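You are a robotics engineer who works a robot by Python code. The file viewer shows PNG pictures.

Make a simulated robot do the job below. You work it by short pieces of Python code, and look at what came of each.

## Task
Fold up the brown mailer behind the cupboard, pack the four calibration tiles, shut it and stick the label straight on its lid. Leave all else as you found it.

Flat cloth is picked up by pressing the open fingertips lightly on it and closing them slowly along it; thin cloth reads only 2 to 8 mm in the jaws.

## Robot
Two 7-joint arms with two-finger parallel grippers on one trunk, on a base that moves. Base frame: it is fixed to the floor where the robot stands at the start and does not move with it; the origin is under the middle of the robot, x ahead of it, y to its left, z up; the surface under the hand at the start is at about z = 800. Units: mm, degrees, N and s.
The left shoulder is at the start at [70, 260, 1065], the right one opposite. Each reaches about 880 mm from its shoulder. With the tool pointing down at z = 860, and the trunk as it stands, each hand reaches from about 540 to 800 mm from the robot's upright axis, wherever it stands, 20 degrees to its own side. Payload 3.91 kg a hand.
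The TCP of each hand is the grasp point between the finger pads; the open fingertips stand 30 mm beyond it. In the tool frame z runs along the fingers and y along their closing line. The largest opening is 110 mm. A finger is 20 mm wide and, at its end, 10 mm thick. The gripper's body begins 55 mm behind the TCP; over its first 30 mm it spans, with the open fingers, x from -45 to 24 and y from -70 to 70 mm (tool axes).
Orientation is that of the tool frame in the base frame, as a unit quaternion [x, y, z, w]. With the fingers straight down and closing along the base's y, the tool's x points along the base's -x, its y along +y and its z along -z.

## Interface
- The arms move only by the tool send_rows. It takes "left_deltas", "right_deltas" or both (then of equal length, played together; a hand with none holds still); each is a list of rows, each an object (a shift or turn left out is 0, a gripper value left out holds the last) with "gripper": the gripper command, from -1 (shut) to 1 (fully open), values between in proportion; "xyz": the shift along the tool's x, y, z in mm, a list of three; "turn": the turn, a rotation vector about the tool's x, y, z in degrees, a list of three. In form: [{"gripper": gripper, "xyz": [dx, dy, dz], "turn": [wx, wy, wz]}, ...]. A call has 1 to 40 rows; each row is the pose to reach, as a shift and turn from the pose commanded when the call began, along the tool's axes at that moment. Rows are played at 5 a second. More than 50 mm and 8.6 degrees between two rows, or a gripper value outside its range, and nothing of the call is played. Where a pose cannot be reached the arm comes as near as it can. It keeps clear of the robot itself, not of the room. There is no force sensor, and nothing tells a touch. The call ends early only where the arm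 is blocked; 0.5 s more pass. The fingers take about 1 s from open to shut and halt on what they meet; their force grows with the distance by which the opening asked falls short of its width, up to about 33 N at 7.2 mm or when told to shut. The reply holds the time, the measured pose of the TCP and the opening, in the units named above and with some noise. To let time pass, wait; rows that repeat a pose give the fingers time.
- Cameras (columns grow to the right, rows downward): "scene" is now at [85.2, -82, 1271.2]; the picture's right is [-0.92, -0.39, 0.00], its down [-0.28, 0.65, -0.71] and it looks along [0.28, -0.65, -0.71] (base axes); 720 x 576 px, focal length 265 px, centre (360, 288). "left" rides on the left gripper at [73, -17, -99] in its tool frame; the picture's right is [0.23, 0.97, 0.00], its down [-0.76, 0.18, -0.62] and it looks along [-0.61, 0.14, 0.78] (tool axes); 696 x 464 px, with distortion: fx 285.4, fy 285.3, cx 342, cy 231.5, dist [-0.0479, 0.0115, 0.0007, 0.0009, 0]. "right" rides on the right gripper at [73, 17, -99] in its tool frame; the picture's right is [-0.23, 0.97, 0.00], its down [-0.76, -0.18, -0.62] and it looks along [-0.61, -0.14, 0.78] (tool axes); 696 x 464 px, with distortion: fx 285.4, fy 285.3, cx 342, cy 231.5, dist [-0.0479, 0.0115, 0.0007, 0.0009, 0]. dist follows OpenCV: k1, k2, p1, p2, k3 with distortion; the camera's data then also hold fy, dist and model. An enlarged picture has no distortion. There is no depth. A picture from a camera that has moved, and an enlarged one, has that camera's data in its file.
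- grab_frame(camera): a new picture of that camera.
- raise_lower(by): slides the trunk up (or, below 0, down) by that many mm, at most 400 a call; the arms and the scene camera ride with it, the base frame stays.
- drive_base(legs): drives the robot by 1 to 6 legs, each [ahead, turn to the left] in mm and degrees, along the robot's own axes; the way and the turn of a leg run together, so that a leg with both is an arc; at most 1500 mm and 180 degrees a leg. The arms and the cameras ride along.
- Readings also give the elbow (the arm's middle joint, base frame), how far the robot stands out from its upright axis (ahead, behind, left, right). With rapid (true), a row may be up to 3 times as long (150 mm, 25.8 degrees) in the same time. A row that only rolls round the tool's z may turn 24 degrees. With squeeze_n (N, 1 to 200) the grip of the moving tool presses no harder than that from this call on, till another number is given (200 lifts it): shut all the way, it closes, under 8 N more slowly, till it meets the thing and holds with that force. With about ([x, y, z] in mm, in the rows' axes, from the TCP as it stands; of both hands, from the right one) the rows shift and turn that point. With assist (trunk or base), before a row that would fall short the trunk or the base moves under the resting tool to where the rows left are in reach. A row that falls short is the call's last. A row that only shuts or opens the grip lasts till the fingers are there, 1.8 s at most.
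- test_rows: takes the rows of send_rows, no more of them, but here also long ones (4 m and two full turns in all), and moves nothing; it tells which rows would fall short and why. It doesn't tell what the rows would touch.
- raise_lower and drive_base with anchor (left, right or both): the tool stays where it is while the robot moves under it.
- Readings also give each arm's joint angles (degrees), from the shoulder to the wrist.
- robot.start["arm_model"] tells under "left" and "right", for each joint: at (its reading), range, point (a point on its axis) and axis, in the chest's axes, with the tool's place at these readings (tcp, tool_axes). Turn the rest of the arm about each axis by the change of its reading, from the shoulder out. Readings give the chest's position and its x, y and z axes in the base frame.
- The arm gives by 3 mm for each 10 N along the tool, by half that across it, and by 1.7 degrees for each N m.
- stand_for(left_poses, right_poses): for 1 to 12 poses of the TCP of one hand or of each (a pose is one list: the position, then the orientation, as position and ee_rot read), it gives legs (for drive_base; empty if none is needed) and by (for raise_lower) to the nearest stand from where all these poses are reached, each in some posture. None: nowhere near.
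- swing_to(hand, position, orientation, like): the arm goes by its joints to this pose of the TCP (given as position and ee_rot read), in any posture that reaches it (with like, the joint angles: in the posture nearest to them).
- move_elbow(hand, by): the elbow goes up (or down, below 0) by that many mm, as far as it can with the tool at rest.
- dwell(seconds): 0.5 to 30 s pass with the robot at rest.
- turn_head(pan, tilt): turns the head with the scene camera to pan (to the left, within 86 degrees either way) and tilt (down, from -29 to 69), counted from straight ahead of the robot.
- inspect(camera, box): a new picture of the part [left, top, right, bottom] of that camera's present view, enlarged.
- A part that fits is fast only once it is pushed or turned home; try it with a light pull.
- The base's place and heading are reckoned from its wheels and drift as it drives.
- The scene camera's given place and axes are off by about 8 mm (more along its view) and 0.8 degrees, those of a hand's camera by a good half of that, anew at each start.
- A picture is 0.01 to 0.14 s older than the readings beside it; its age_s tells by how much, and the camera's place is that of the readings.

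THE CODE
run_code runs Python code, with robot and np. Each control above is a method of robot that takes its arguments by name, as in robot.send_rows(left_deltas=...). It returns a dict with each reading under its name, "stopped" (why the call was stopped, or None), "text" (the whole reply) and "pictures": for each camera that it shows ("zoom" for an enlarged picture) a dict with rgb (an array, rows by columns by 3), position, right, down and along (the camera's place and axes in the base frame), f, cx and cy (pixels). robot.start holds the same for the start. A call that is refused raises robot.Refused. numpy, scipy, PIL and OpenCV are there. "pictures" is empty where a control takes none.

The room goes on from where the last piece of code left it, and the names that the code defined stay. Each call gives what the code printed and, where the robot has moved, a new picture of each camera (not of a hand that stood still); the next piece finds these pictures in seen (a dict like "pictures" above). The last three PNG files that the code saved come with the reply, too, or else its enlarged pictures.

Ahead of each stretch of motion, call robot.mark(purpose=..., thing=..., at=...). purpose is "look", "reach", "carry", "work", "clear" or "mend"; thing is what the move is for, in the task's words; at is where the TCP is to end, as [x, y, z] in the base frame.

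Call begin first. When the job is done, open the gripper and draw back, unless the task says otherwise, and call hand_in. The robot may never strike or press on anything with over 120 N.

Request:
begin()

```text
The code runs in /workdir/runs/start0.
t: 0.0
left_position: [384.7, -41.9, 1010.3]
left_ee_rot: [-0.001, 1.0, 0.0, 0.0]
left_opening: 110.1
left_joint angles: [123.0, -4.0, -85.9, 102.2, -83.6, 32.4, -160.8]
left_elbow: [383.8, 202.9, 1272.9]
right_position: [354.5, -452.9, 990.1]
right_ee_rot: [0.0, 1.0, -0.001, -0.001]
right_opening: 109.9
right_joint angles: [-9.4, 125.2, 21.1, 127.1, -73.9, 32.4, 141.4]
right_elbow: [138.0, -562.9, 1284.8]
trunk travel left (down, up): [-575.0, 365.0]
robot x, y, heading: [-3.7, 1.4, -0.2]
stands out: [462.0, 284.0, 323.0, 647.0]
chest position: [-0.8, -1.5, 1065.2]
chest axes: [[1.0, 0.0, -0.0001], [0.0, 1.0, 0.0002], [0.0001, -0.0002, 1.0]]
head pan, tilt: [-66.8, 44.9]
at 0 s; pictures: scene, right, left
```

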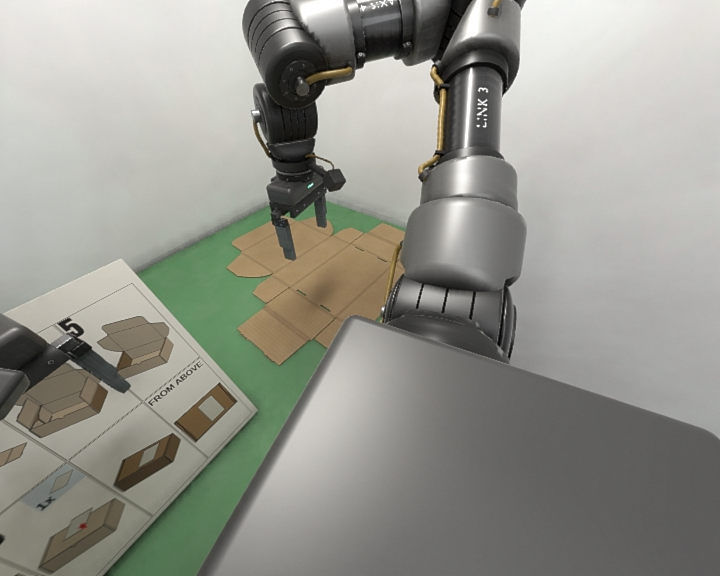

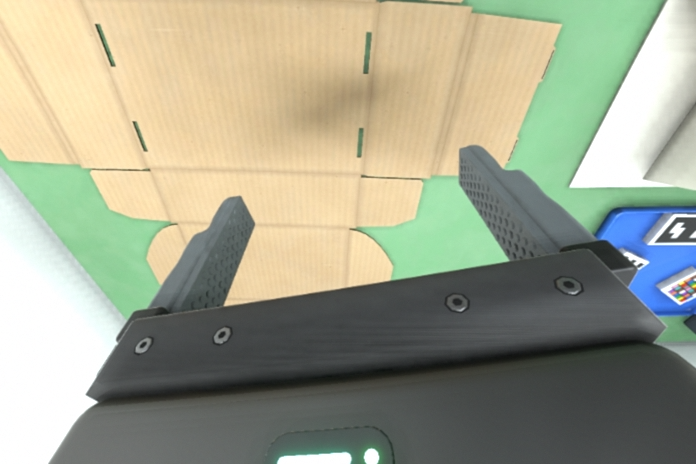

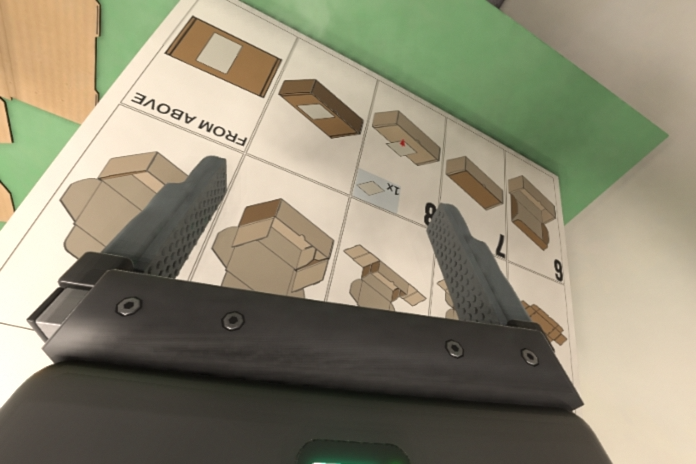

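```python
import json
s=robot.start
for k,v in s.items():
    if k not in('pictures',): print(k, ':', v)
for c,p in s['pictures'].items():
    print(c,{k:(v if k!='rgb' else v.shape) for k,v in p.items()})
print([m for m in dir(robot) if not m.startswith('_')])
import os; print(os.getcwd(), os.listdir('.'))
```

```text
stopped : None
text : t: 0.0
left_position: [384.7, -41.9, 1010.3]
left_ee_rot: [-0.001, 1.0, 0.0, 0.0]
left_opening: 110.1
left_joint angles: [123.0, -4.0, -85.9, 102.2, -83.6, 32.4, -160.8]
left_elbow: [383.8, 202.9, 1272.9]
right_position: [354.5, -452.9, 990.1]
right_ee_rot: [0.0, 1.0, -0.001, -0.001]
right_opening: 109.9
right_joint angles: [-9.4, 125.2, 21.1, 127.1, -73.9, 32.4, 141.4]
right_elbow: [138.0, -562.9, 1284.8]
trunk travel left (down, up): [-575.0, 365.0]
robot x, y, heading: [-3.7, 1.4, -0.2]
stands out: [462.0, 284.0, 323.0, 647.0]
chest position: [-0.8, -1.5, 1065.2]
chest axes: [[1.0, 0.0, -0.0001], [0.0, 1.0, 0.0002], [0.0001, -0.0002, 1.0]]
head pan, tilt: [-66.8, 44.9]
t : 0.0
left_position : [384.7, -41.9, 1010.3]
left_ee_rot : [-0.001, 1.0, 0.0, 0.0]
left_opening : 110.1
left_joint angles : [123.0, -4.0, -85.9, 102.2, -83.6, 32.4, -160.8]
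left_elbow : [383.8, 202.9, 1272.9]
right_position : [354.5, -452.9, 990.1]
right_ee_rot : [0.0, 1.0, -0.001, -0.001]
right_opening : 109.9
right_joint angles : [-9.4, 125.2, 21.1, 127.1, -73.9, 32.4, 141.4]
right_elbow : [138.0, -562.9, 1284.8]
trunk travel left (down, up) : [-575.0, 365.0]
robot x, y, heading : [-3.7, 1.4, -0.2]
stands out : [462.0, 284.0, 323.0, 647.0]
chest position : [-0.8, -1.5, 1065.2]
chest axes : [[1.0, 0.0, -0.0001], [0.0, 1.0, 0.0002], [0.0001, -0.0002, 1.0]]
head pan, tilt : [-66.8, 44.9]
arm_model : {'left': {'at': [123.0, -3.98, -85.92, 102.21, -83.65, 32.39, -160.77], 'range': [[-66.0, 170.0], [-23.0, 147.0], [-147.0, 147.0], [2.0, 144.0], [-84.0, 84.0], [-115.0, 115.0], [-172.0, 172.0]], 'point': [[69.9, 188.0, 0.0], [69.9, 260.4, 0.0], [164.8, 252.5, 61.7], [383.4, 203.3, 206.4], [345.1, -27.6, 201.4], [384.4, -41.3, 135.9], [384.4, -41.3, 80.9]], 'axis': [[0.0, -1.0, 0.0002], [-0.5448, 0.0002, 0.8386], [-0.8366, 0.0693, -0.5435], [0.5393, -0.0712, -0.8391], [-0.7972, 0.2781, -0.5359], [0.3295, 0.9442, -0.0002], [-0.0002, 0.0003, 1.0]], 'slides': [False, False, False, False, False, False, False], 'tcp': [384.4, -41.3, -54.1], 'tool_axes': [[-1.0, 0.0001, -0.0002], [0.0001, 1.0, -0.0003], [0.0002, -0.0003, -1.0]]}, 'right': {'at': [-9.42, 125.23, 21.08, 127.1, -73.91, 32.42, 141.44], 'range': [[-66.0, 170.0], [-23.0, 147.0], [-147.0, 147.0], [2.0, 144.0], [-84.0, 84.0], [-115.0, 115.0], [-172.0, 172.0]], 'point': [[69.9, -187.5, 0.1], [69.9, -259.9, 0.1], [80.6, -352.6, 64.8], [135.6, -562.5, 219.8], [322.1, -426.1, 182.2], [354.7, -452.1, 116.7], [354.7, -452.1, 61.7]], 'axis': [[0.0, -1.0, 0.0002], [-0.9865, 0.0, 0.1636], [0.0944, -0.8167, 0.5692], [-0.2302, 0.5384, 0.8106], [0.6595, -0.5263, 0.5368], [0.6238, 0.7816, -0.0001], [0.0005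, -0.0006, -1.0]], 'slides': [False, False, False, False, False, False, False], 'tcp': [354.8, -452.2, -73.3], 'tool_axes': [[-1.0, 0.0006, -0.0005], [0.0006, 1.0, -0.0006], [0.0005, -0.0006, -1.0]]}}
scene {'position': array([  85.2,  -82. , 1271.2]), 'right': array([-0.9194, -0.3934,  0.    ]), 'down': array([-0.2776,  0.6488, -0.7085]), 'along': array([ 0.2787, -0.6514, -0.7057]), 'f': 264.7, 'cx': 360.0, 'cy': 288.0, 'age_s': 0.033, 'rgb': (576, 720, 3)}
right {'position': array([ 282.5, -436. , 1090.6]), 'right': array([ 2.280e-01,  9.737e-01, -1.000e-04]), 'down': array([ 0.7611, -0.1781,  0.6237]), 'along': array([ 0.6072, -0.1422, -0.7817]), 'f': 285.4, 'cx': 342.0, 'cy': 231.5, 'fy': 285.3, 'dist': array([-0.0479,  0.0115,  0.0007,  0.0009,  0.    ]), 'model': 'radial', 'age_s': 0.041, 'rgb': (464, 696, 3)}
left {'position': array([ 311. ,  -58.5, 1109.6]), 'right': array([-2.278e-01,  9.737e-01,  6.000e-04]), 'down': array([0.7618, 0.1778, 0.623 ]), 'along': array([ 0.6065,  0.1424, -0.7822]), 'f': 285.4, 'cx': 342.0, 'cy': 231.5, 'fy': 285.3, 'dist': array([-0.0479,  0.0115,  0.0007,  0.0009,  0.    ]), 'model': 'radial', 'age_s': 0.041, 'rgb': (464, 696, 3)}
['Refused', 'start']
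/workdir/runs/start0 ['now.json', '.link', '.new', '.mark', '.shown', 'printed.txt', 'pics']
at 0 s; pictures: none, as the robot has not moved
```

```python
import cv2
from PIL import Image
from scipy.spatial.transform import Rotation as R
def save(p,name,scale=1):
    im=p['rgb'] if isinstance(p,dict) else p
    im=np.asarray(im).astype(np.uint8)
    if scale!=1: im=cv2.resize(im,None,fx=scale,fy=scale,interpolation=cv2.INTER_CUBIC)
    Image.fromarray(im).save(name)
def ray(p,uv):
    uv=np.array(uv,float).reshape(-1,2)
    if p.get('dist') is not None and np.any(p['dist']):
        K=np.array([[p['f'],0,p['cx']],[0,p.get('fy',p['f']),p['cy']],[0,0,1]])
        n=cv2.undistortPoints(uv.reshape(-1,1,2),K,np.array(p['dist'])).reshape(-1,2)
    else:
        n=(uv-[p['cx'],p['cy']])/p['f']
    d=n[:,:1]*np.array(p['right'])+n[:,1:]*np.array(p['down'])+np.array(p['along'])
    return d/np.linalg.norm(d,axis=1,keepdims=True)
def onz(p,uv,z):
    d=ray(p,uv); o=np.array(p['position'])
    return o+d*((z-o[2])/d[:,2:3])
def proj(p,P):
    P=np.array(P,float).reshape(-1,3)-np.array(p['position'])
    c=np.stack([P@np.array(p['right']),P@np.array(p['down']),P@np.array(p['along'])],1)
    x=c[:,0]/c[:,2]; y=c[:,1]/c[:,2]
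    if p.get('dist') is not None and np.any(p['dist']):
        k1,k2,p1,p2,k3=p['dist']; r2=x*x+y*y; rad=1+k1*r2+k2*r2*r2+k3*r2**3
        x,y=x*rad+2*p1*x*y+p2*(r2+2*x*x), y*rad+p1*(r2+2*y*y)+2*p2*x*y
    return np.stack([x*p['f']+p['cx'],y*p.get('fy',p['f'])+p['cy']],1)
def tri(obs):
    A=np.zeros((3,3));b=np.zeros(3)
    for p,uv in obs:
        d=ray(p,uv)[0];M=np.eye(3)-np.outer(d,d);A+=M;b+=M@np.array(p['position'])
    X=np.linalg.solve(A,b)
    return X,[float(np.linalg.norm(np.cross(X-p['position'],ray(p,uv)[0]))) for p,uv in obs]
np.set_printoptions(precision=1,suppress=True,linewidth=160)
z1=robot.inspect(camera='left',box=[100,0,400,200])
z2=robot.inspect(camera='left',box=[340,80,600,300])
z3=robot.inspect(camera='left',box=[40,120,440,330])
print(z1['pictures'].keys(), z1['pictures']['zoom']['rgb'].shape)
for i,z in enumerate((z1,z2,z3)):
    save(z['pictures']['zoom']['rgb'][::-1,::-1],f'a{i}.png')
```

```text
dict_keys(['zoom']) (460, 696, 3)
at 0 s; pictures: a0.png, a1.png, a2.png
```

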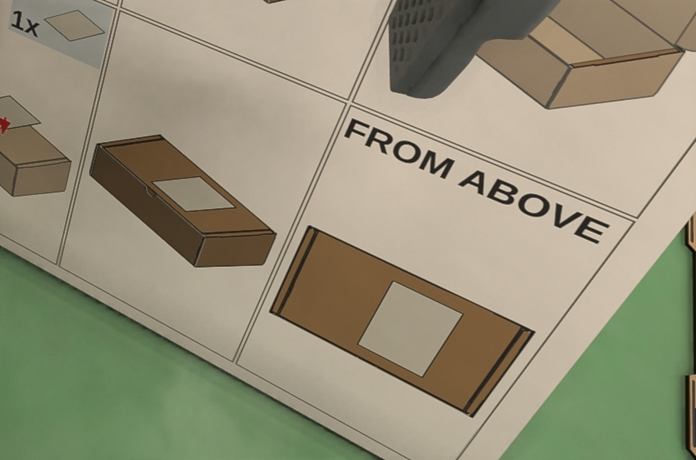

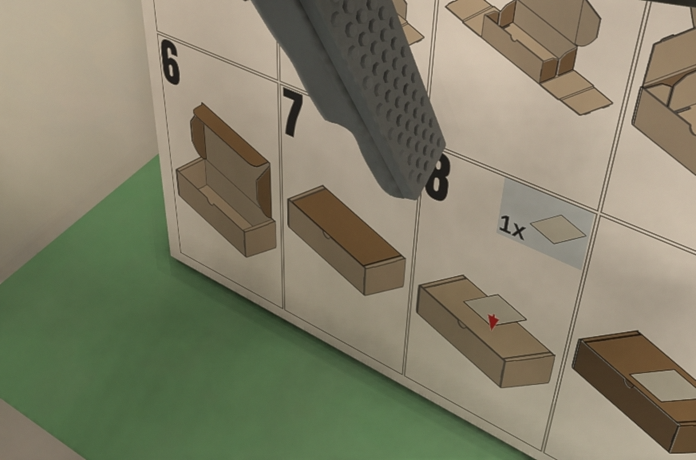

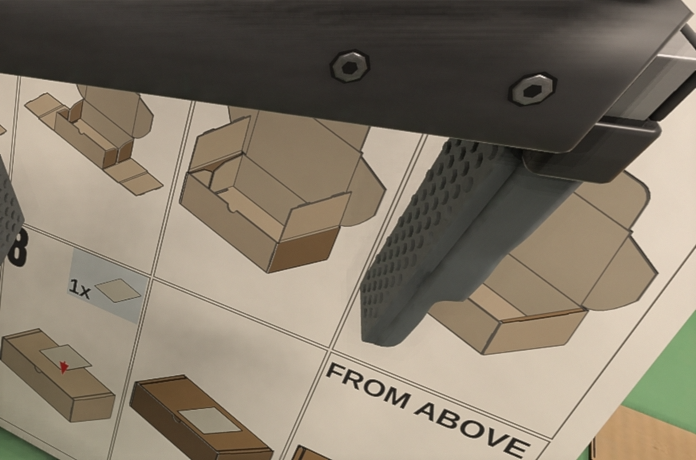

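```python
P0=dict(robot.start['pictures'])
zs=[robot.inspect(camera='scene',box=[210,190,450,382]),robot.inspect(camera='right',box=[520,130,696,340]),robot.inspect(camera='scene',box=[0,250,300,576])]
for i,z in enumerate(zs): save(z['pictures']['zoom'],f'a{i}.png')
robot.mark(purpose='look',thing='table with mailer, tiles and label',at=[354.5,-452.9,990.1])
r=robot.turn_head(pan=-20,tilt=40)
print(r['text'])
```

```text
t: 1.5
left_position: [384.7, -41.9, 1010.3]
left_ee_rot: [-0.001, 1.0, 0.0, 0.0]
left_opening: 110.1
left_joint angles: [123.0, -4.0, -85.9, 102.2, -83.6, 32.4, -160.8]
left_elbow: [383.8, 202.9, 1272.9]
right_position: [354.5, -452.9, 990.1]
right_ee_rot: [0.0, 1.0, -0.001, -0.001]
right_opening: 109.9
right_joint angles: [-9.4, 125.2, 21.1, 127.1, -73.9, 32.4, 141.4]
right_elbow: [138.0, -562.9, 1284.8]
trunk travel left (down, up): [-575.0, 365.0]
robot x, y, heading: [-3.7, 1.4, -0.2]
stands out: [462.0, 284.0, 323.0, 647.0]
chest position: [-0.8, -1.5, 1065.2]
chest axes: [[1.0, 0.0, -0.0001], [0.0, 1.0, 0.0002], [0.0001, -0.0002, 1.0]]
head pan, tilt: [-20.1, 40.1]
at 2 s; pictures: scene, a0.png, a1.png, a2.png
```

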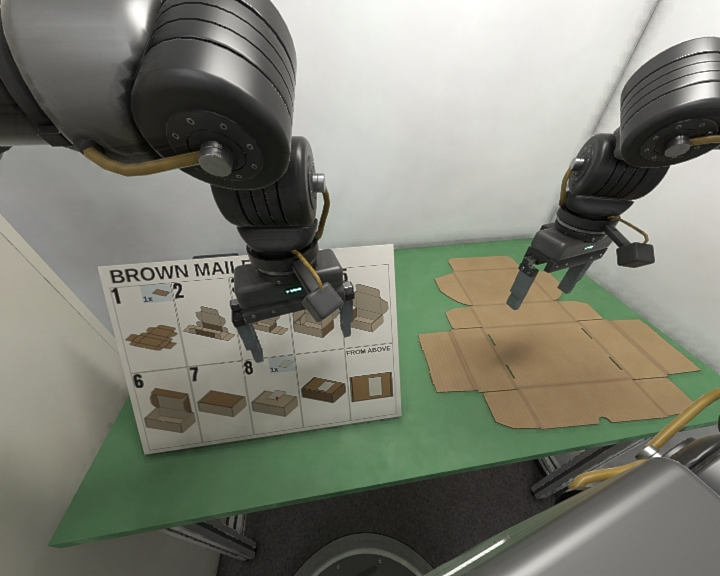

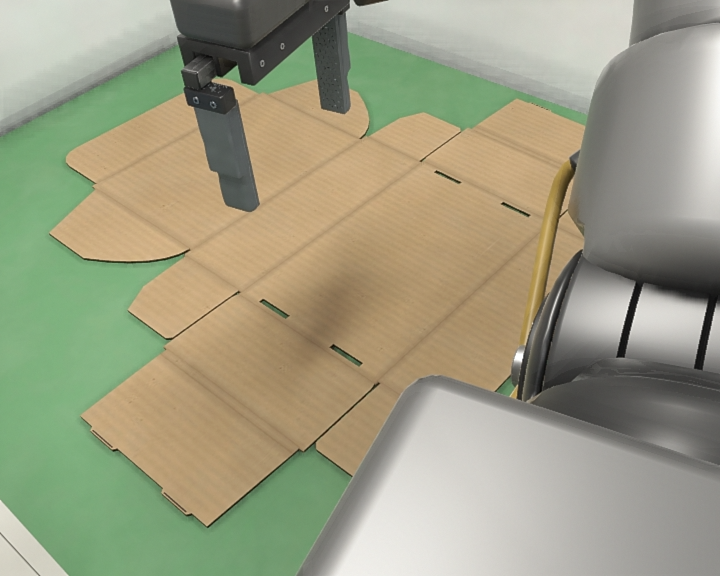

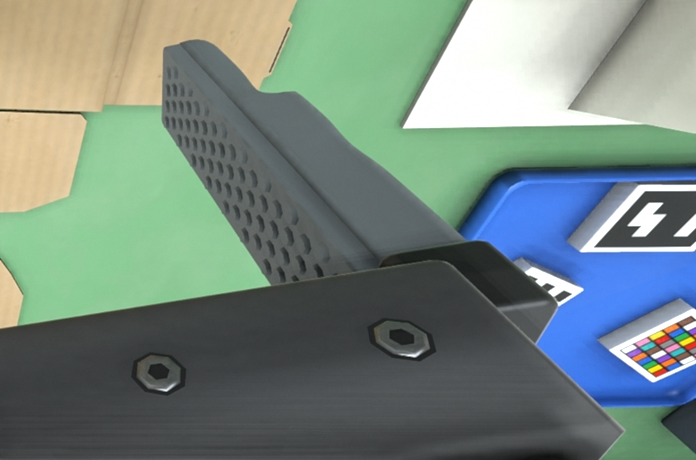

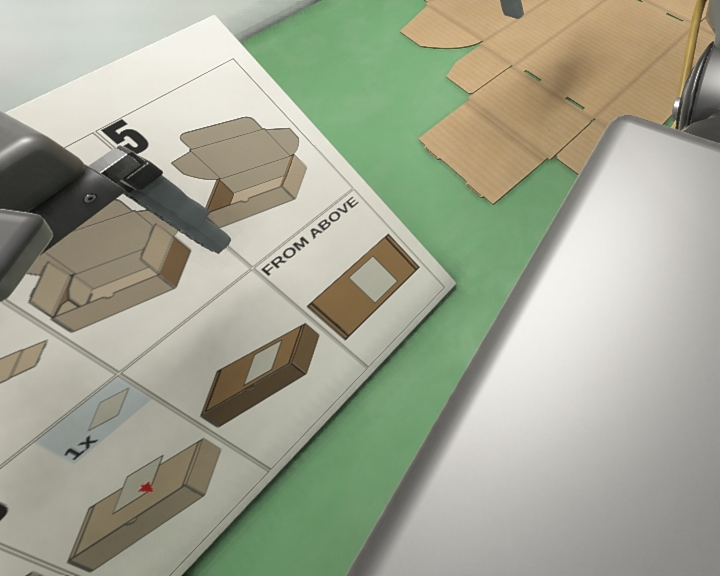

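```python
S1=seen['scene']
print({k:v for k,v in S1.items() if k!='rgb'})
Z1=robot.inspect(camera='scene',box=[410,230,720,478])['pictures']['zoom']
Z2=robot.inspect(camera='scene',box=[90,230,410,486])['pictures']['zoom']
Z3=robot.inspect(camera='scene',box=[100,260,260,388])['pictures']['zoom']
save(Z1,'a0.png',1.5);save(Z2,'a1.png',1.5);save(Z3,'a2.png')
print({k:v for k,v in Z1.items() if k!='rgb'})
```

```text
{'position': array([ 137.6,  -32.2, 1278.8]), 'right': array([-0.3, -0.9, -0. ]), 'down': array([-0.6,  0.2, -0.8]), 'along': array([ 0.7, -0.3, -0.6]), 'f': 264.7, 'cx': 360.0, 'cy': 288.0, 'age_s': 0.035}
{'position': array([ 137.6,  -32.2, 1278.8]), 'right': array([-0.3, -0.9, -0. ]), 'down': array([-0.6,  0.2, -0.8]), 'along': array([ 0.7, -0.3, -0.6]), 'f': 614.7, 'cx': -116.1, 'cy': 134.7, 'age_s': 0.035}
at 2 s; pictures: a0.png, a1.png, a2.png
```

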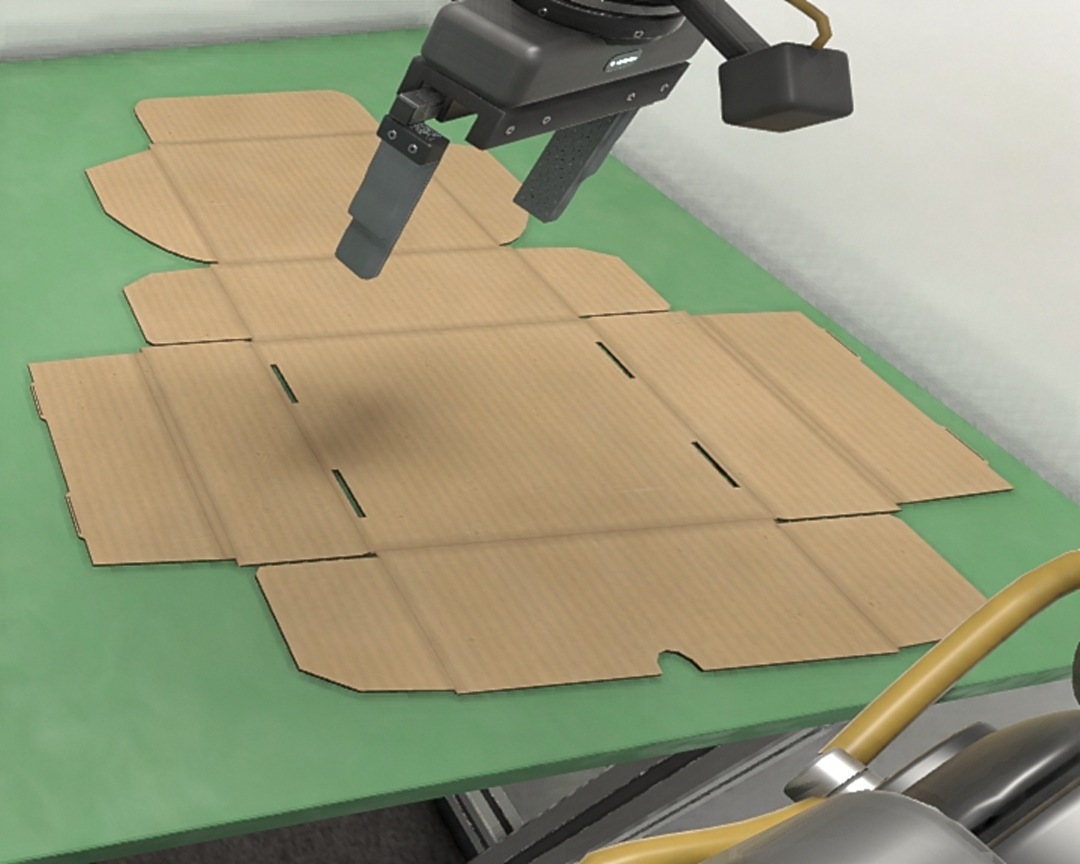

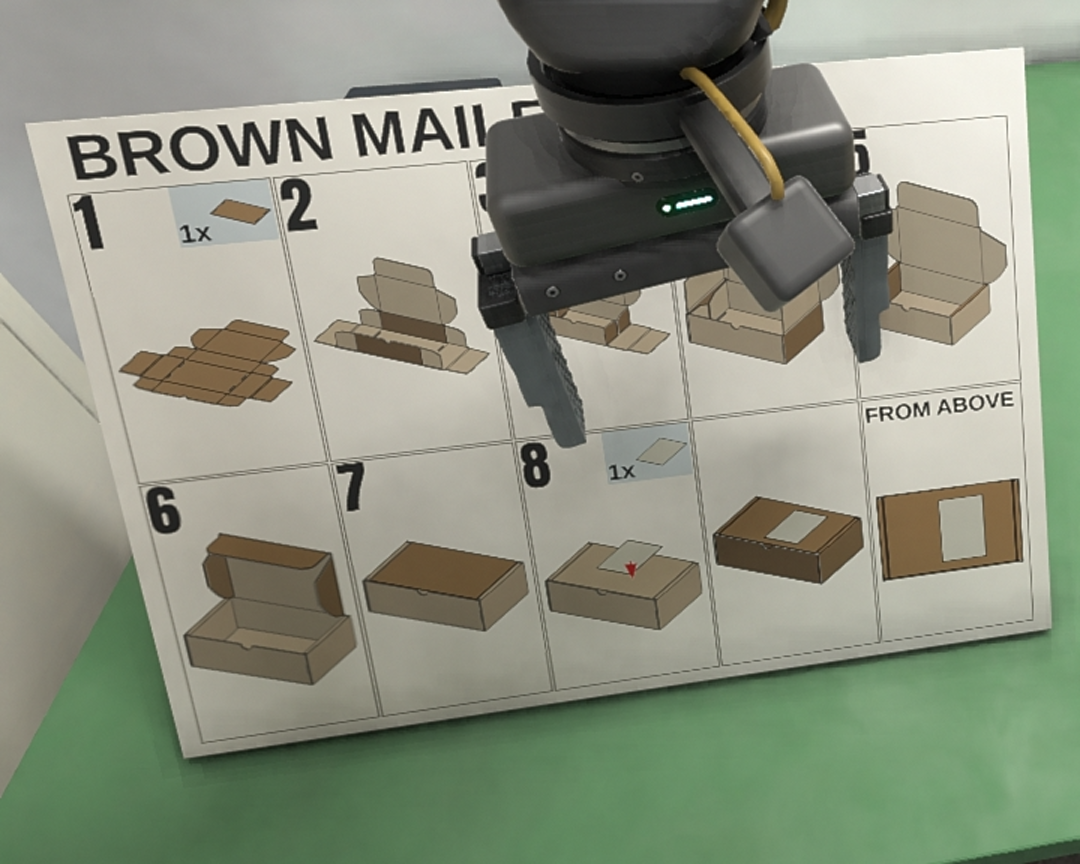

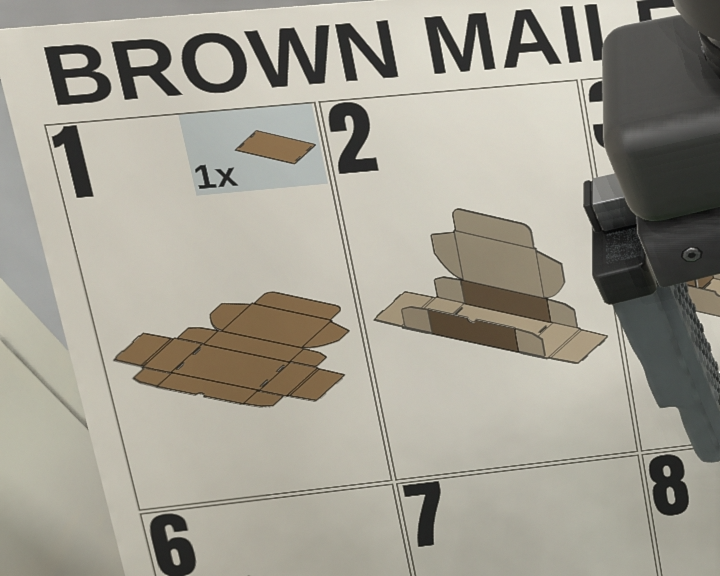

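```python
robot.mark(purpose='look',thing='cupboard and free floor',at=[384.7,-41.9,1010.3])
r=robot.turn_head(pan=60,tilt=35)
```

```text
at 3 s; pictures: scene
```

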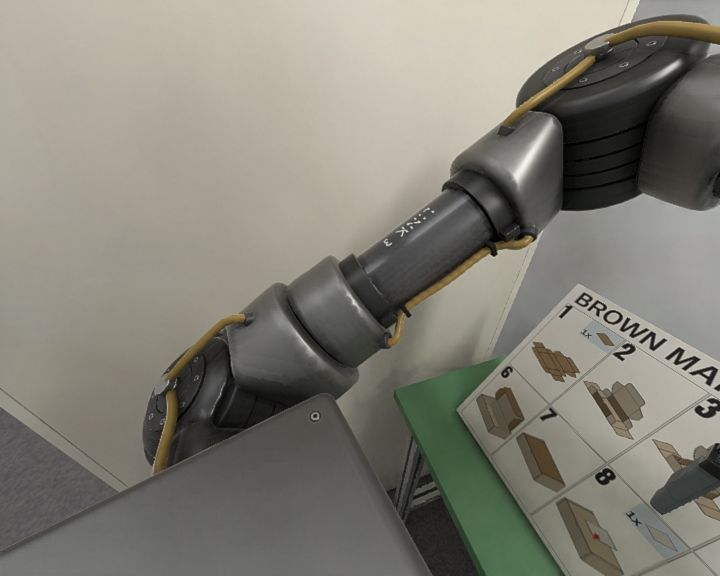

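```python
S2=seen['scene']
Rr=P0['right']
pairs=[((98,25),(738,486)),((113,66),(696,443)),((135,122),(633,377)),((146,151),(599,343)),((369,33),(363,516)),((366,73),(336,470)),((361,128),(297,402)),((359,157),(274,365))]
for a,b in pairs:
    print(tri([(Rr,a),(Z1,np.array(b)/1.5)]))
def rect(p,z,x0,x1,y0,y1,s=1.5):
    # picture: up=+x, left=+y
    H=int((x1-x0)*s);W=int((y1-y0)*s)
    xs=x1-(np.arange(H)+.5)/s; ys=y1-(np.arange(W)+.5)/s
    X,Y=np.meshgrid(xs,ys,indexing='ij')
    P=np.stack([X.ravel(),Y.ravel(),np.full(X.size,z)],1)
    uv=proj(p,P).astype(np.float32)
    bad=((P-p['position'])@np.array(p['along']))<=1
    uv[bad]=-10
    return cv2.remap(np.asarray(p['rgb']).astype(np.uint8),uv[:,0].reshape(H,W),uv[:,1].reshape(H,W),cv2.INTER_CUBIC)
def grid(im,x0,x1,y0,y1,s,step=50):
    im=im.copy()
    for x in range(int(np.ceil(x0/step)*step),int(x1),step):
        v=int((x1-x)*s); cv2.line(im,(0,v),(12,v),(255,0,0),1); cv2.putText(im,str(x),(14,v+4),0,0.4,(255,0,0),1)
        for y in range(int(np.ceil(y0/step)*step),int(y1),step):
            cv2.drawMarker(im,(int((y1-y)*s),v),(0,0,255),cv2.MARKER_CROSS,5,1)
    for y in range(int(np.ceil(y0/step)*step),int(y1),step):
        u=int((y1-y)*s); cv2.line(im,(u,0),(u,12),(255,0,0),1); cv2.putText(im,str(y),(u-15,24),0,0.4,(255,0,0),1)
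    return im
def top(p,z,b,s=1.5,step=50): return grid(rect(p,z,*b,s),*b,s,step)
save(top(Z1,802,(150,850,-850,-100)),'a0.png')
save(top(Rr,802,(150,850,-850,100),1.2),'a1.png')
save(top(S1,800,(100,1000,-950,500),0.8,100),'a2.png')
```

```text
(array([ 241.9, -637.1,  804.8]), [0.5663548948648282, 0.5663548948649267])
(array([ 271.2, -647. ,  803. ]), [0.31537160791341207, 0.3153716079132824])
(array([ 319.9, -658.5,  804.8]), [0.07789602695307243, 0.07789602695315083])
(array([ 350.1, -669.7,  801.3]), [0.23503243101386714, 0.23503243101393118])
(array([ 302.4, -417.8,  803.7]), [0.535398022027015, 0.535398022027115])
(array([ 331.8, -425.8,  803.8]), [0.6275897912917937, 0.6275897912918552])
(array([ 379.8, -439.5,  803.9]), [0.502873115480449, 0.5028731154804744])
(array([ 409.9, -447.4,  803.1]), [0.6464747506471819, 0.6464747506471782])
at 3 s; pictures: a0.png, a1.png, a2.png
```

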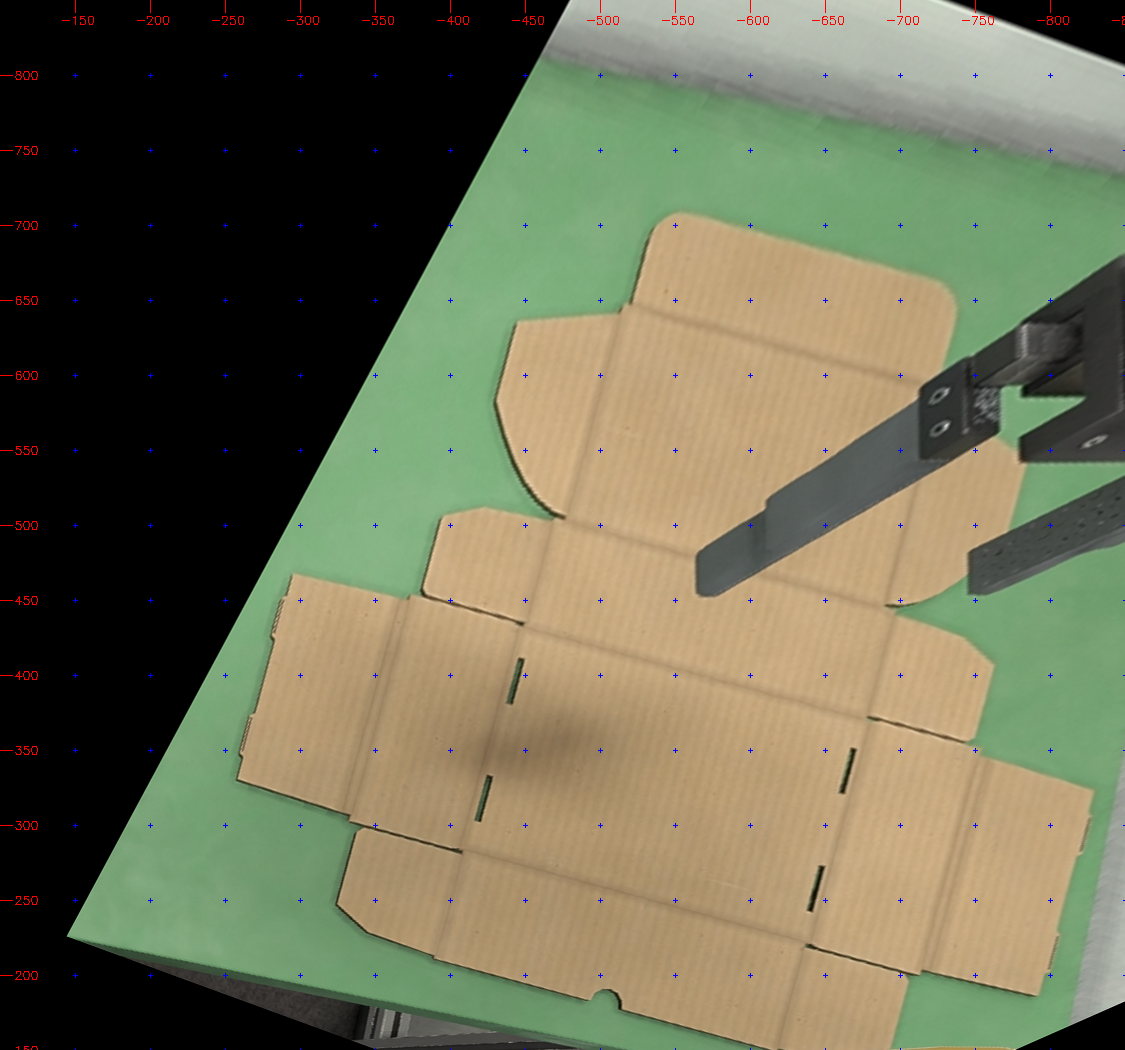

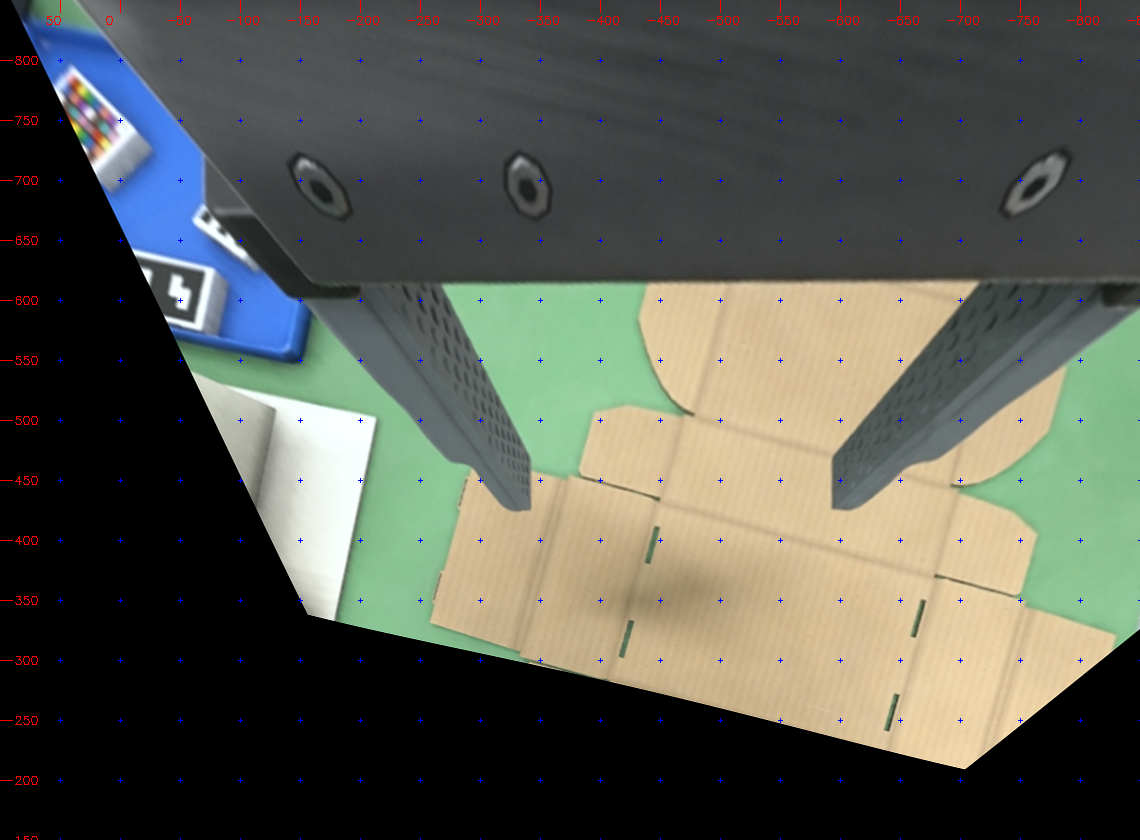

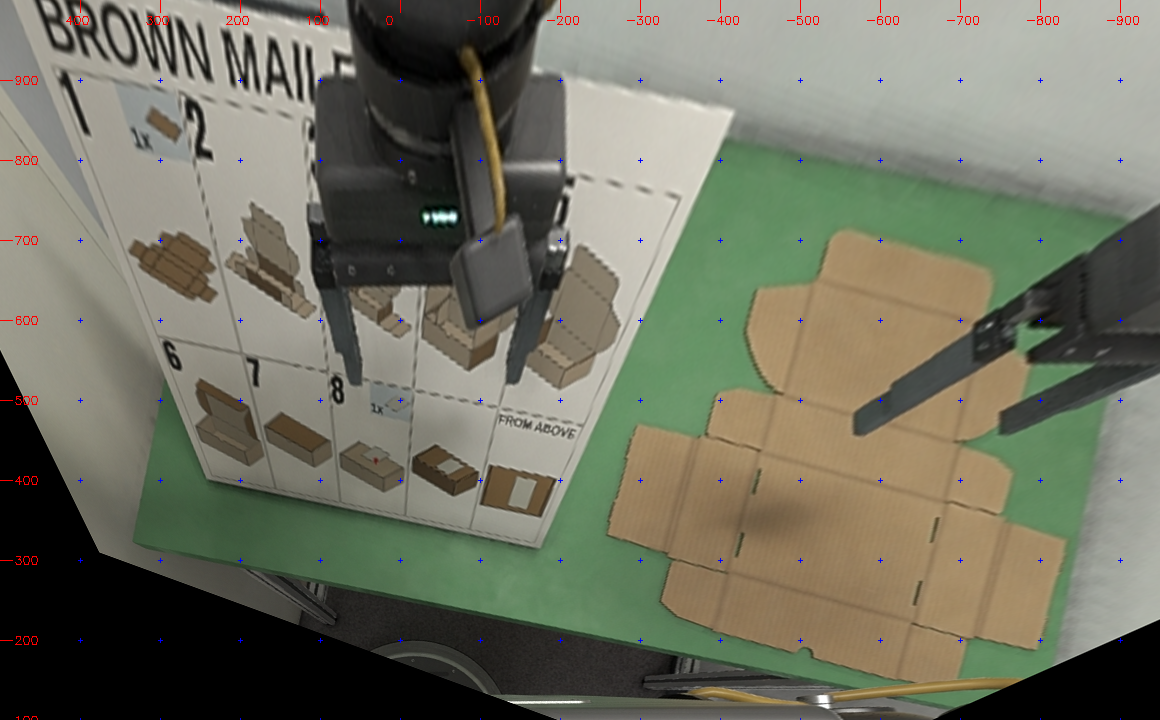

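```python
def Rz(a):
    a=np.radians(a);return np.array([[np.cos(a),-np.sin(a),0],[np.sin(a),np.cos(a),0],[0,0,1]])
def rectb(p,z,b,s,O,yaw):
    x0,x1,y0,y1=b
    H=int((x1-x0)*s);W=int((y1-y0)*s)
    xs=x1-(np.arange(H)+.5)/s; ys=y1-(np.arange(W)+.5)/s
    X,Y=np.meshgrid(xs,ys,indexing='ij')
    P=np.stack([X.ravel(),Y.ravel(),np.zeros(X.size)],1)@Rz(yaw).T+np.array([O[0],O[1],z])
    uv=proj(p,P).astype(np.float32)
    bad=((P-p['position'])@np.array(p['along']))<=1
    uv[bad]=-10
    return cv2.remap(np.asarray(p['rgb']).astype(np.uint8),uv[:,0].reshape(H,W),uv[:,1].reshape(H,W),cv2.INTER_CUBIC)
def topb(p,z,b,s,O,yaw,step=20): return grid(rectb(p,z,b,s,O,yaw),*b,s,step)
O0=(326,-543);yaw0=-15.2
save(topb(Z1,803,(-180,400,-300,300),2,O0,yaw0,50),'a0.png')
ZA=robot.inspect(camera='right',box=[340,0,600,200])['pictures']['zoom']
ZB=robot.inspect(camera='right',box=[0,0,260,200])['pictures']['zoom']
save(topb(ZA,803,(-90,170,60,300),4,O0,yaw0,20),'a1.png')
save(ZA,'a2.png')
```

```text
at 3 s; pictures: a0.png, a1.png, a2.png
```

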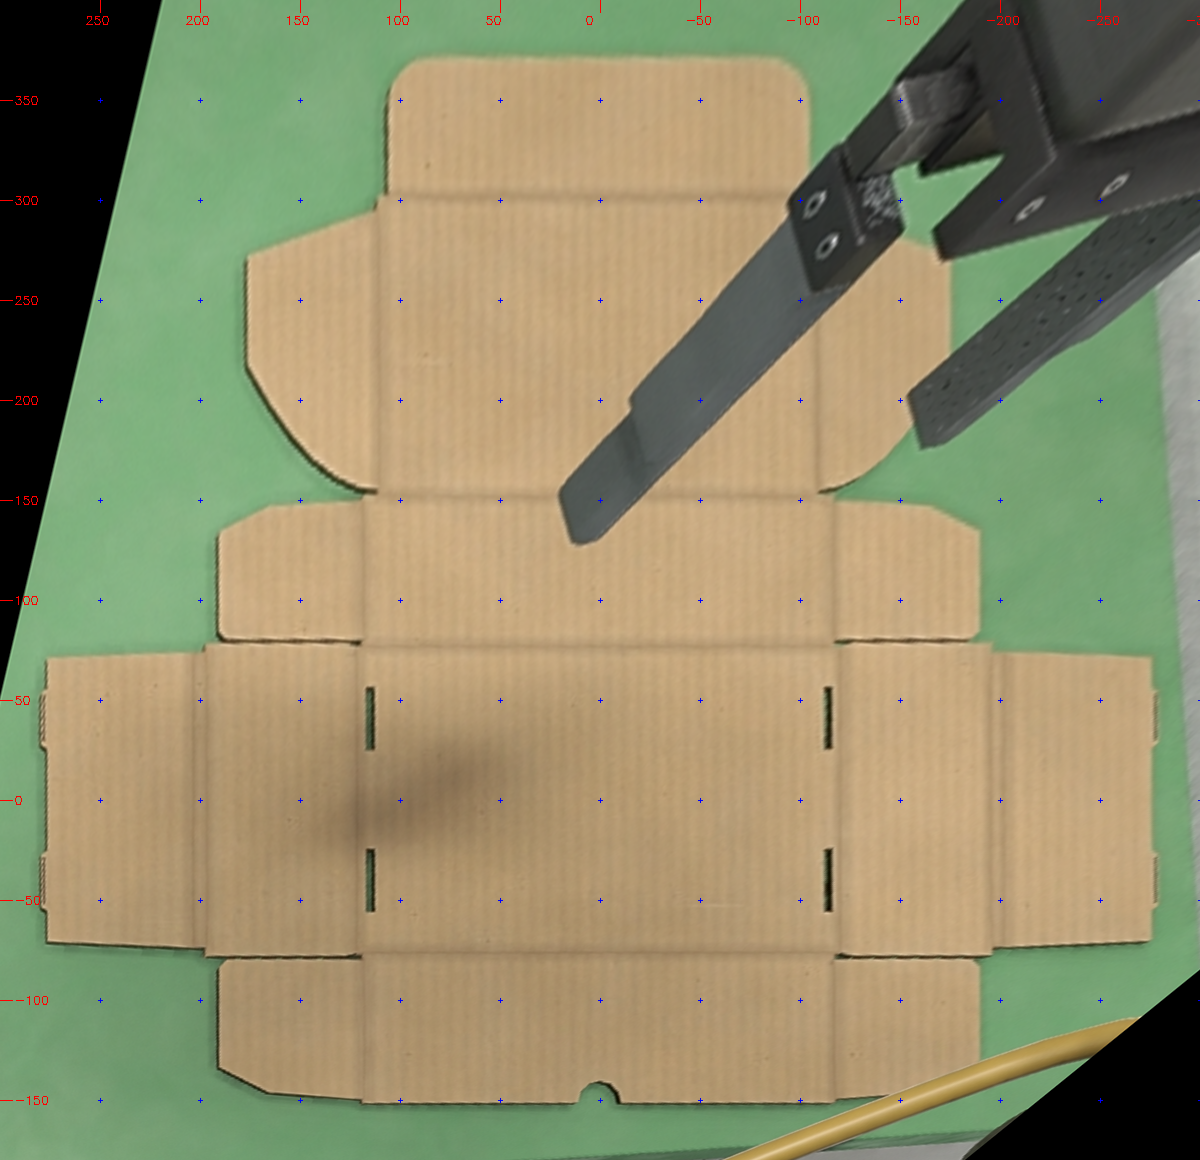

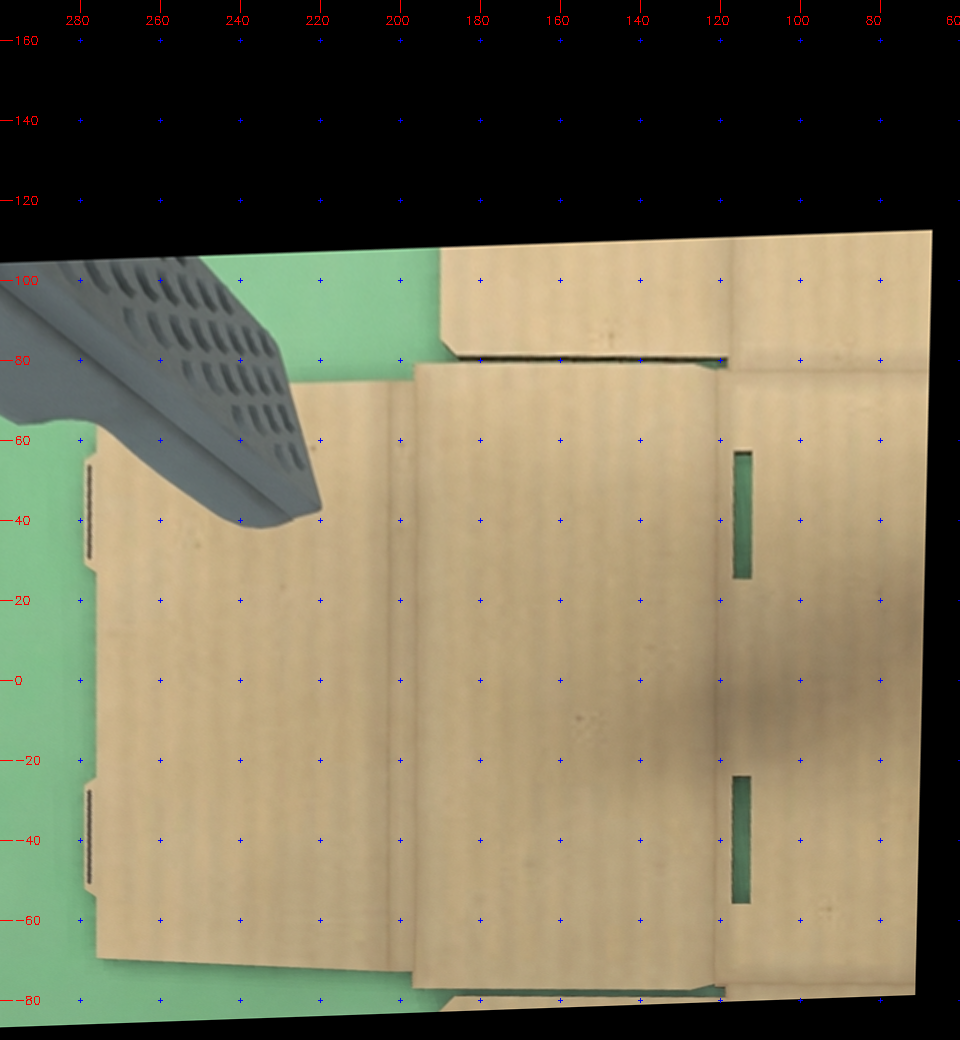

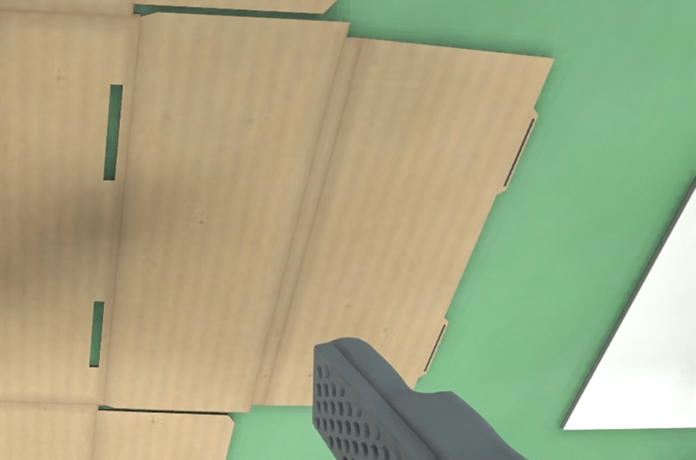

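```python
robot.mark(purpose='look',thing='wall and floor beside the mailer',at=[354.5,-452.9,990.1])
r=robot.turn_head(pan=-48,tilt=42)
S3=r['pictures']['scene']
def enh(p,lo,hi):
    return np.clip((np.asarray(p['rgb']).astype(float)-lo)/(hi-lo)*255,0,255).astype(np.uint8)
save(np.hstack([enh(S1,140,250),enh(S3,140,250)]),'a0.png')
save(np.hstack([enh(P0['scene'],140,250),enh(S2,100,220)]),'a1.png')
```

```text
Traceback (most recent call last):
  File "code8", line 4, in <module>
    S3=r['pictures']['scene']
       ~~~~~~~~~~~~~^^^^^^^^^
KeyError: 'scene'
at 6 s; pictures: scene
```

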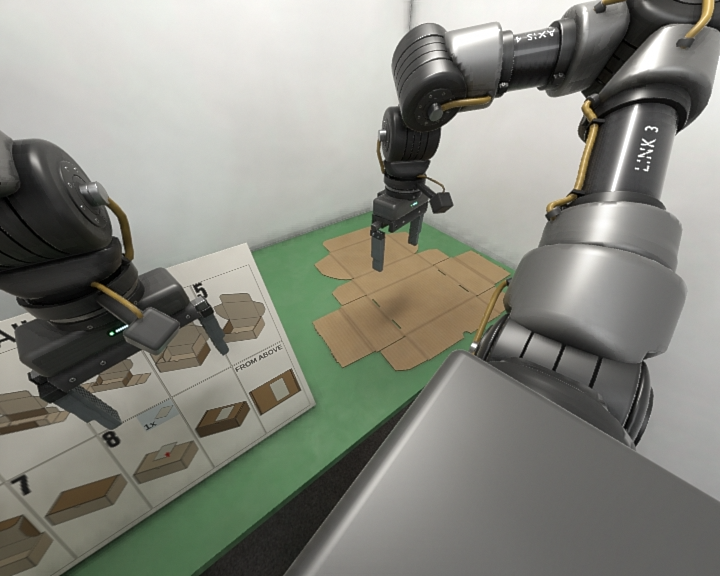

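```python
S3=seen['scene']
def enh(p,lo,hi):
    return np.clip((np.asarray(p['rgb']).astype(float)-lo)/(hi-lo)*255,0,255).astype(np.uint8)
save(np.hstack([enh(S1,140,250),enh(S3,140,250)]),'a0.png')
save(np.hstack([enh(P0['scene'],140,250),enh(S2,100,220)]),'a1.png')
save(enh(robot.inspect(camera='right',box=[0,100,348,464])['pictures']['zoom'],150,255),'a2.png')
for p in (P0['scene'],S1,S2,S3): print(p['position'])
```

```text
[  85.2  -82.  1271.2]
[ 137.6  -32.2 1278.8]
[  98.5   83.4 1287.2]
[ 111.5  -68.2 1275.7]
at 6 s; pictures: a0.png, a1.png, a2.png
```

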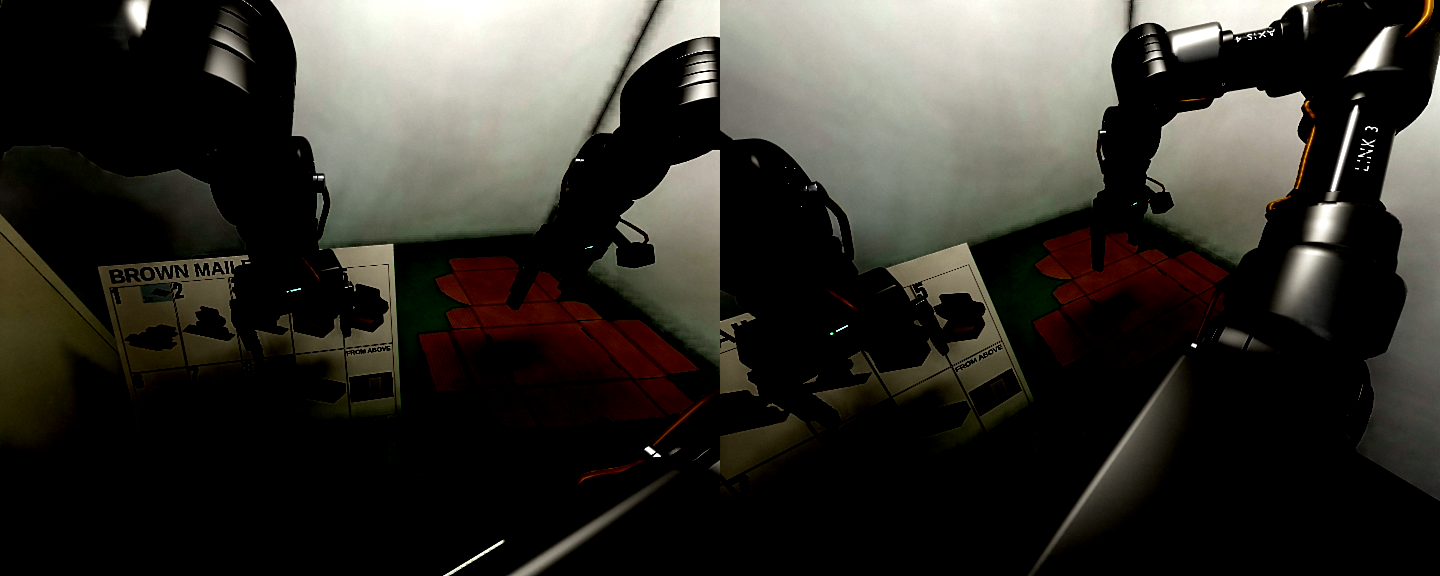

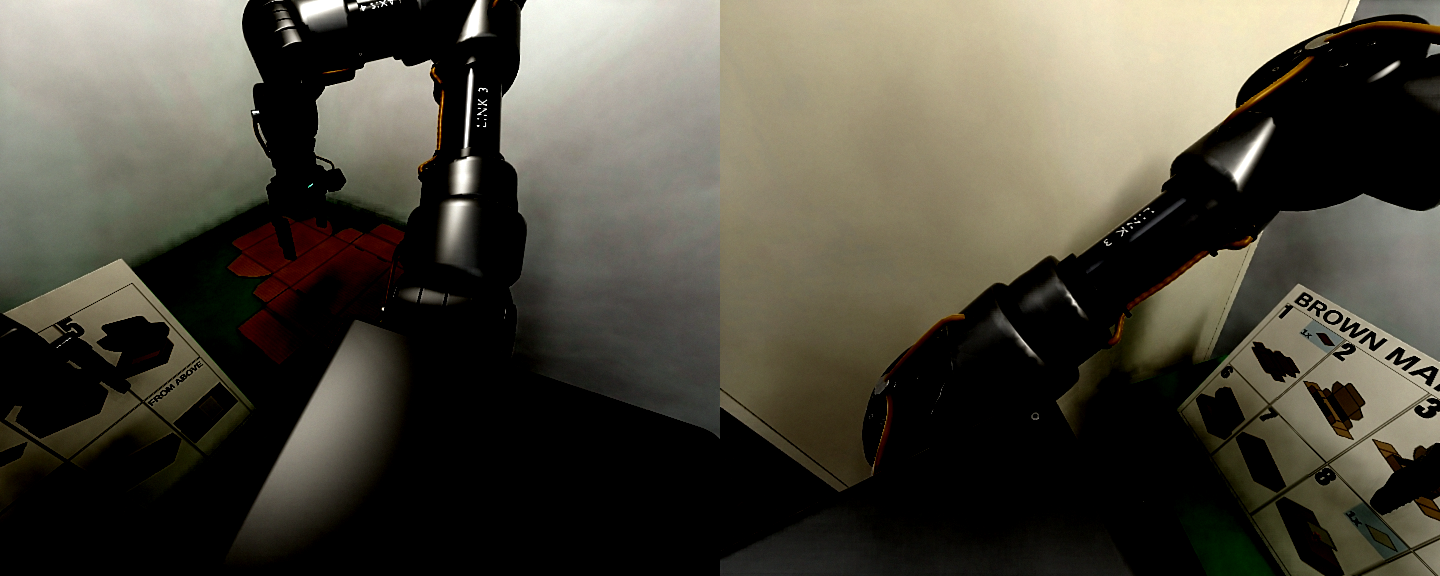

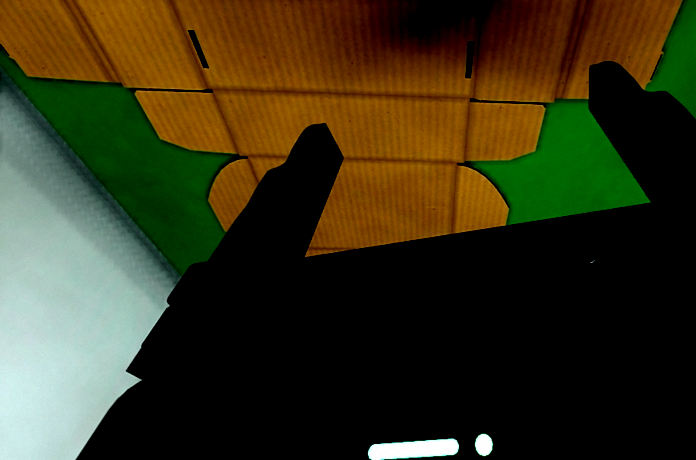

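```python
def darkline(p,rows,c0,w=12):
    g=cv2.GaussianBlur(np.asarray(p['rgb']).astype(np.float32).mean(2),(0,0),1)
    out=[]
    for r_,c in zip(rows,c0):
        seg=g[r_,int(c-w):int(c+w)];i=seg.argmin();a,b,c_=seg[i-1],seg[i],seg[i+1]
        out.append((int(c-w)+i+0.5*(a-c_)/(a-2*b+c_)+.5,r_+.5))
    return out
l1=darkline(S1,[5,30,60,90],[657,644,628,612],8); l3=darkline(S3,[3,8,14,19],[411]*4,8)
def bear(p,uv): d=ray(p,uv);return np.degrees(np.arctan2(d[:,1],d[:,0]))
b1=bear(S1,l1);b3=bear(S3,l3);print(np.round(b1,2).tolist(),np.round(b3,2).tolist())
d1=np.array([np.cos(np.radians(b1.mean())),np.sin(np.radians(b1.mean()))]);d3=np.array([np.cos(np.radians(b3.mean())),np.sin(np.radians(b3.mean()))])
t=np.linalg.solve(np.stack([d1,-d3],1),(S3['position']-S1['position'])[:2]);print('corner',S1['position'][:2]+t[0]*d1)
print('table',onz(S1,[(50,543),(400,470),(600,440),(400,250),(520,240),(600,283),(710,372)],800))
print('cupboard foot',onz(S2,[(0,388),(125,488)],0))
print('board top right',tri([(S1,(393,244)),(P0['scene'],(122,259)),(S3,(245,243))]))
print('board top left',tri([(S1,(98,266)),(S2,(579,284))]))
print('board foot',onz(S1,[(144,454),(401,416)],800))
```

```text
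[-57.71, -57.71, -57.74, -57.76] [-55.46, -55.52, -55.49, -55.53]
corner [ 711.7 -941.5]
table [[ 324.1  332.1  800. ]
 [ 240.3 -135.5  800. ]
 [ 164.2 -468.5  800. ]
 [ 813.1 -423.2  800. ]
 [ 725.9 -856.9  800. ]
 [ 456.1 -882.6  800. ]
 [ 176.9 -806.5  800. ]]
cupboard foot [[-1180.7  1834.3     0. ]
 [ -524.1   922.6     0. ]]
board top right (array([ 452.4, -200.5, 1068.9]), [0.6811455283262494, 0.9384746722567868, 1.308726824792328])
board top left (array([ 535.9,  200.9, 1070.1]), [0.25761981710827386, 0.2576198171081923])
board foot [[ 401.5  241.7  800. ]
 [ 313.7 -174.4  800. ]]
at 6 s; pictures: none, as the robot has not moved
```

```python
Za=robot.inspect(camera='scene',box=[305,300,405,380])['pictures']['zoom']
Zb=robot.inspect(camera='scene',box=[305,225,405,305])['pictures']['zoom']
Zc=robot.inspect(camera='scene',box=[340,200,440,280])['pictures']['zoom']
save(Za,'a0.png',1.4);save(Zb,'a1.png',1.4);save(Zc,'a2.png',1.4)
```

```text
at 6 s; pictures: a0.png, a1.png, a2.png
```

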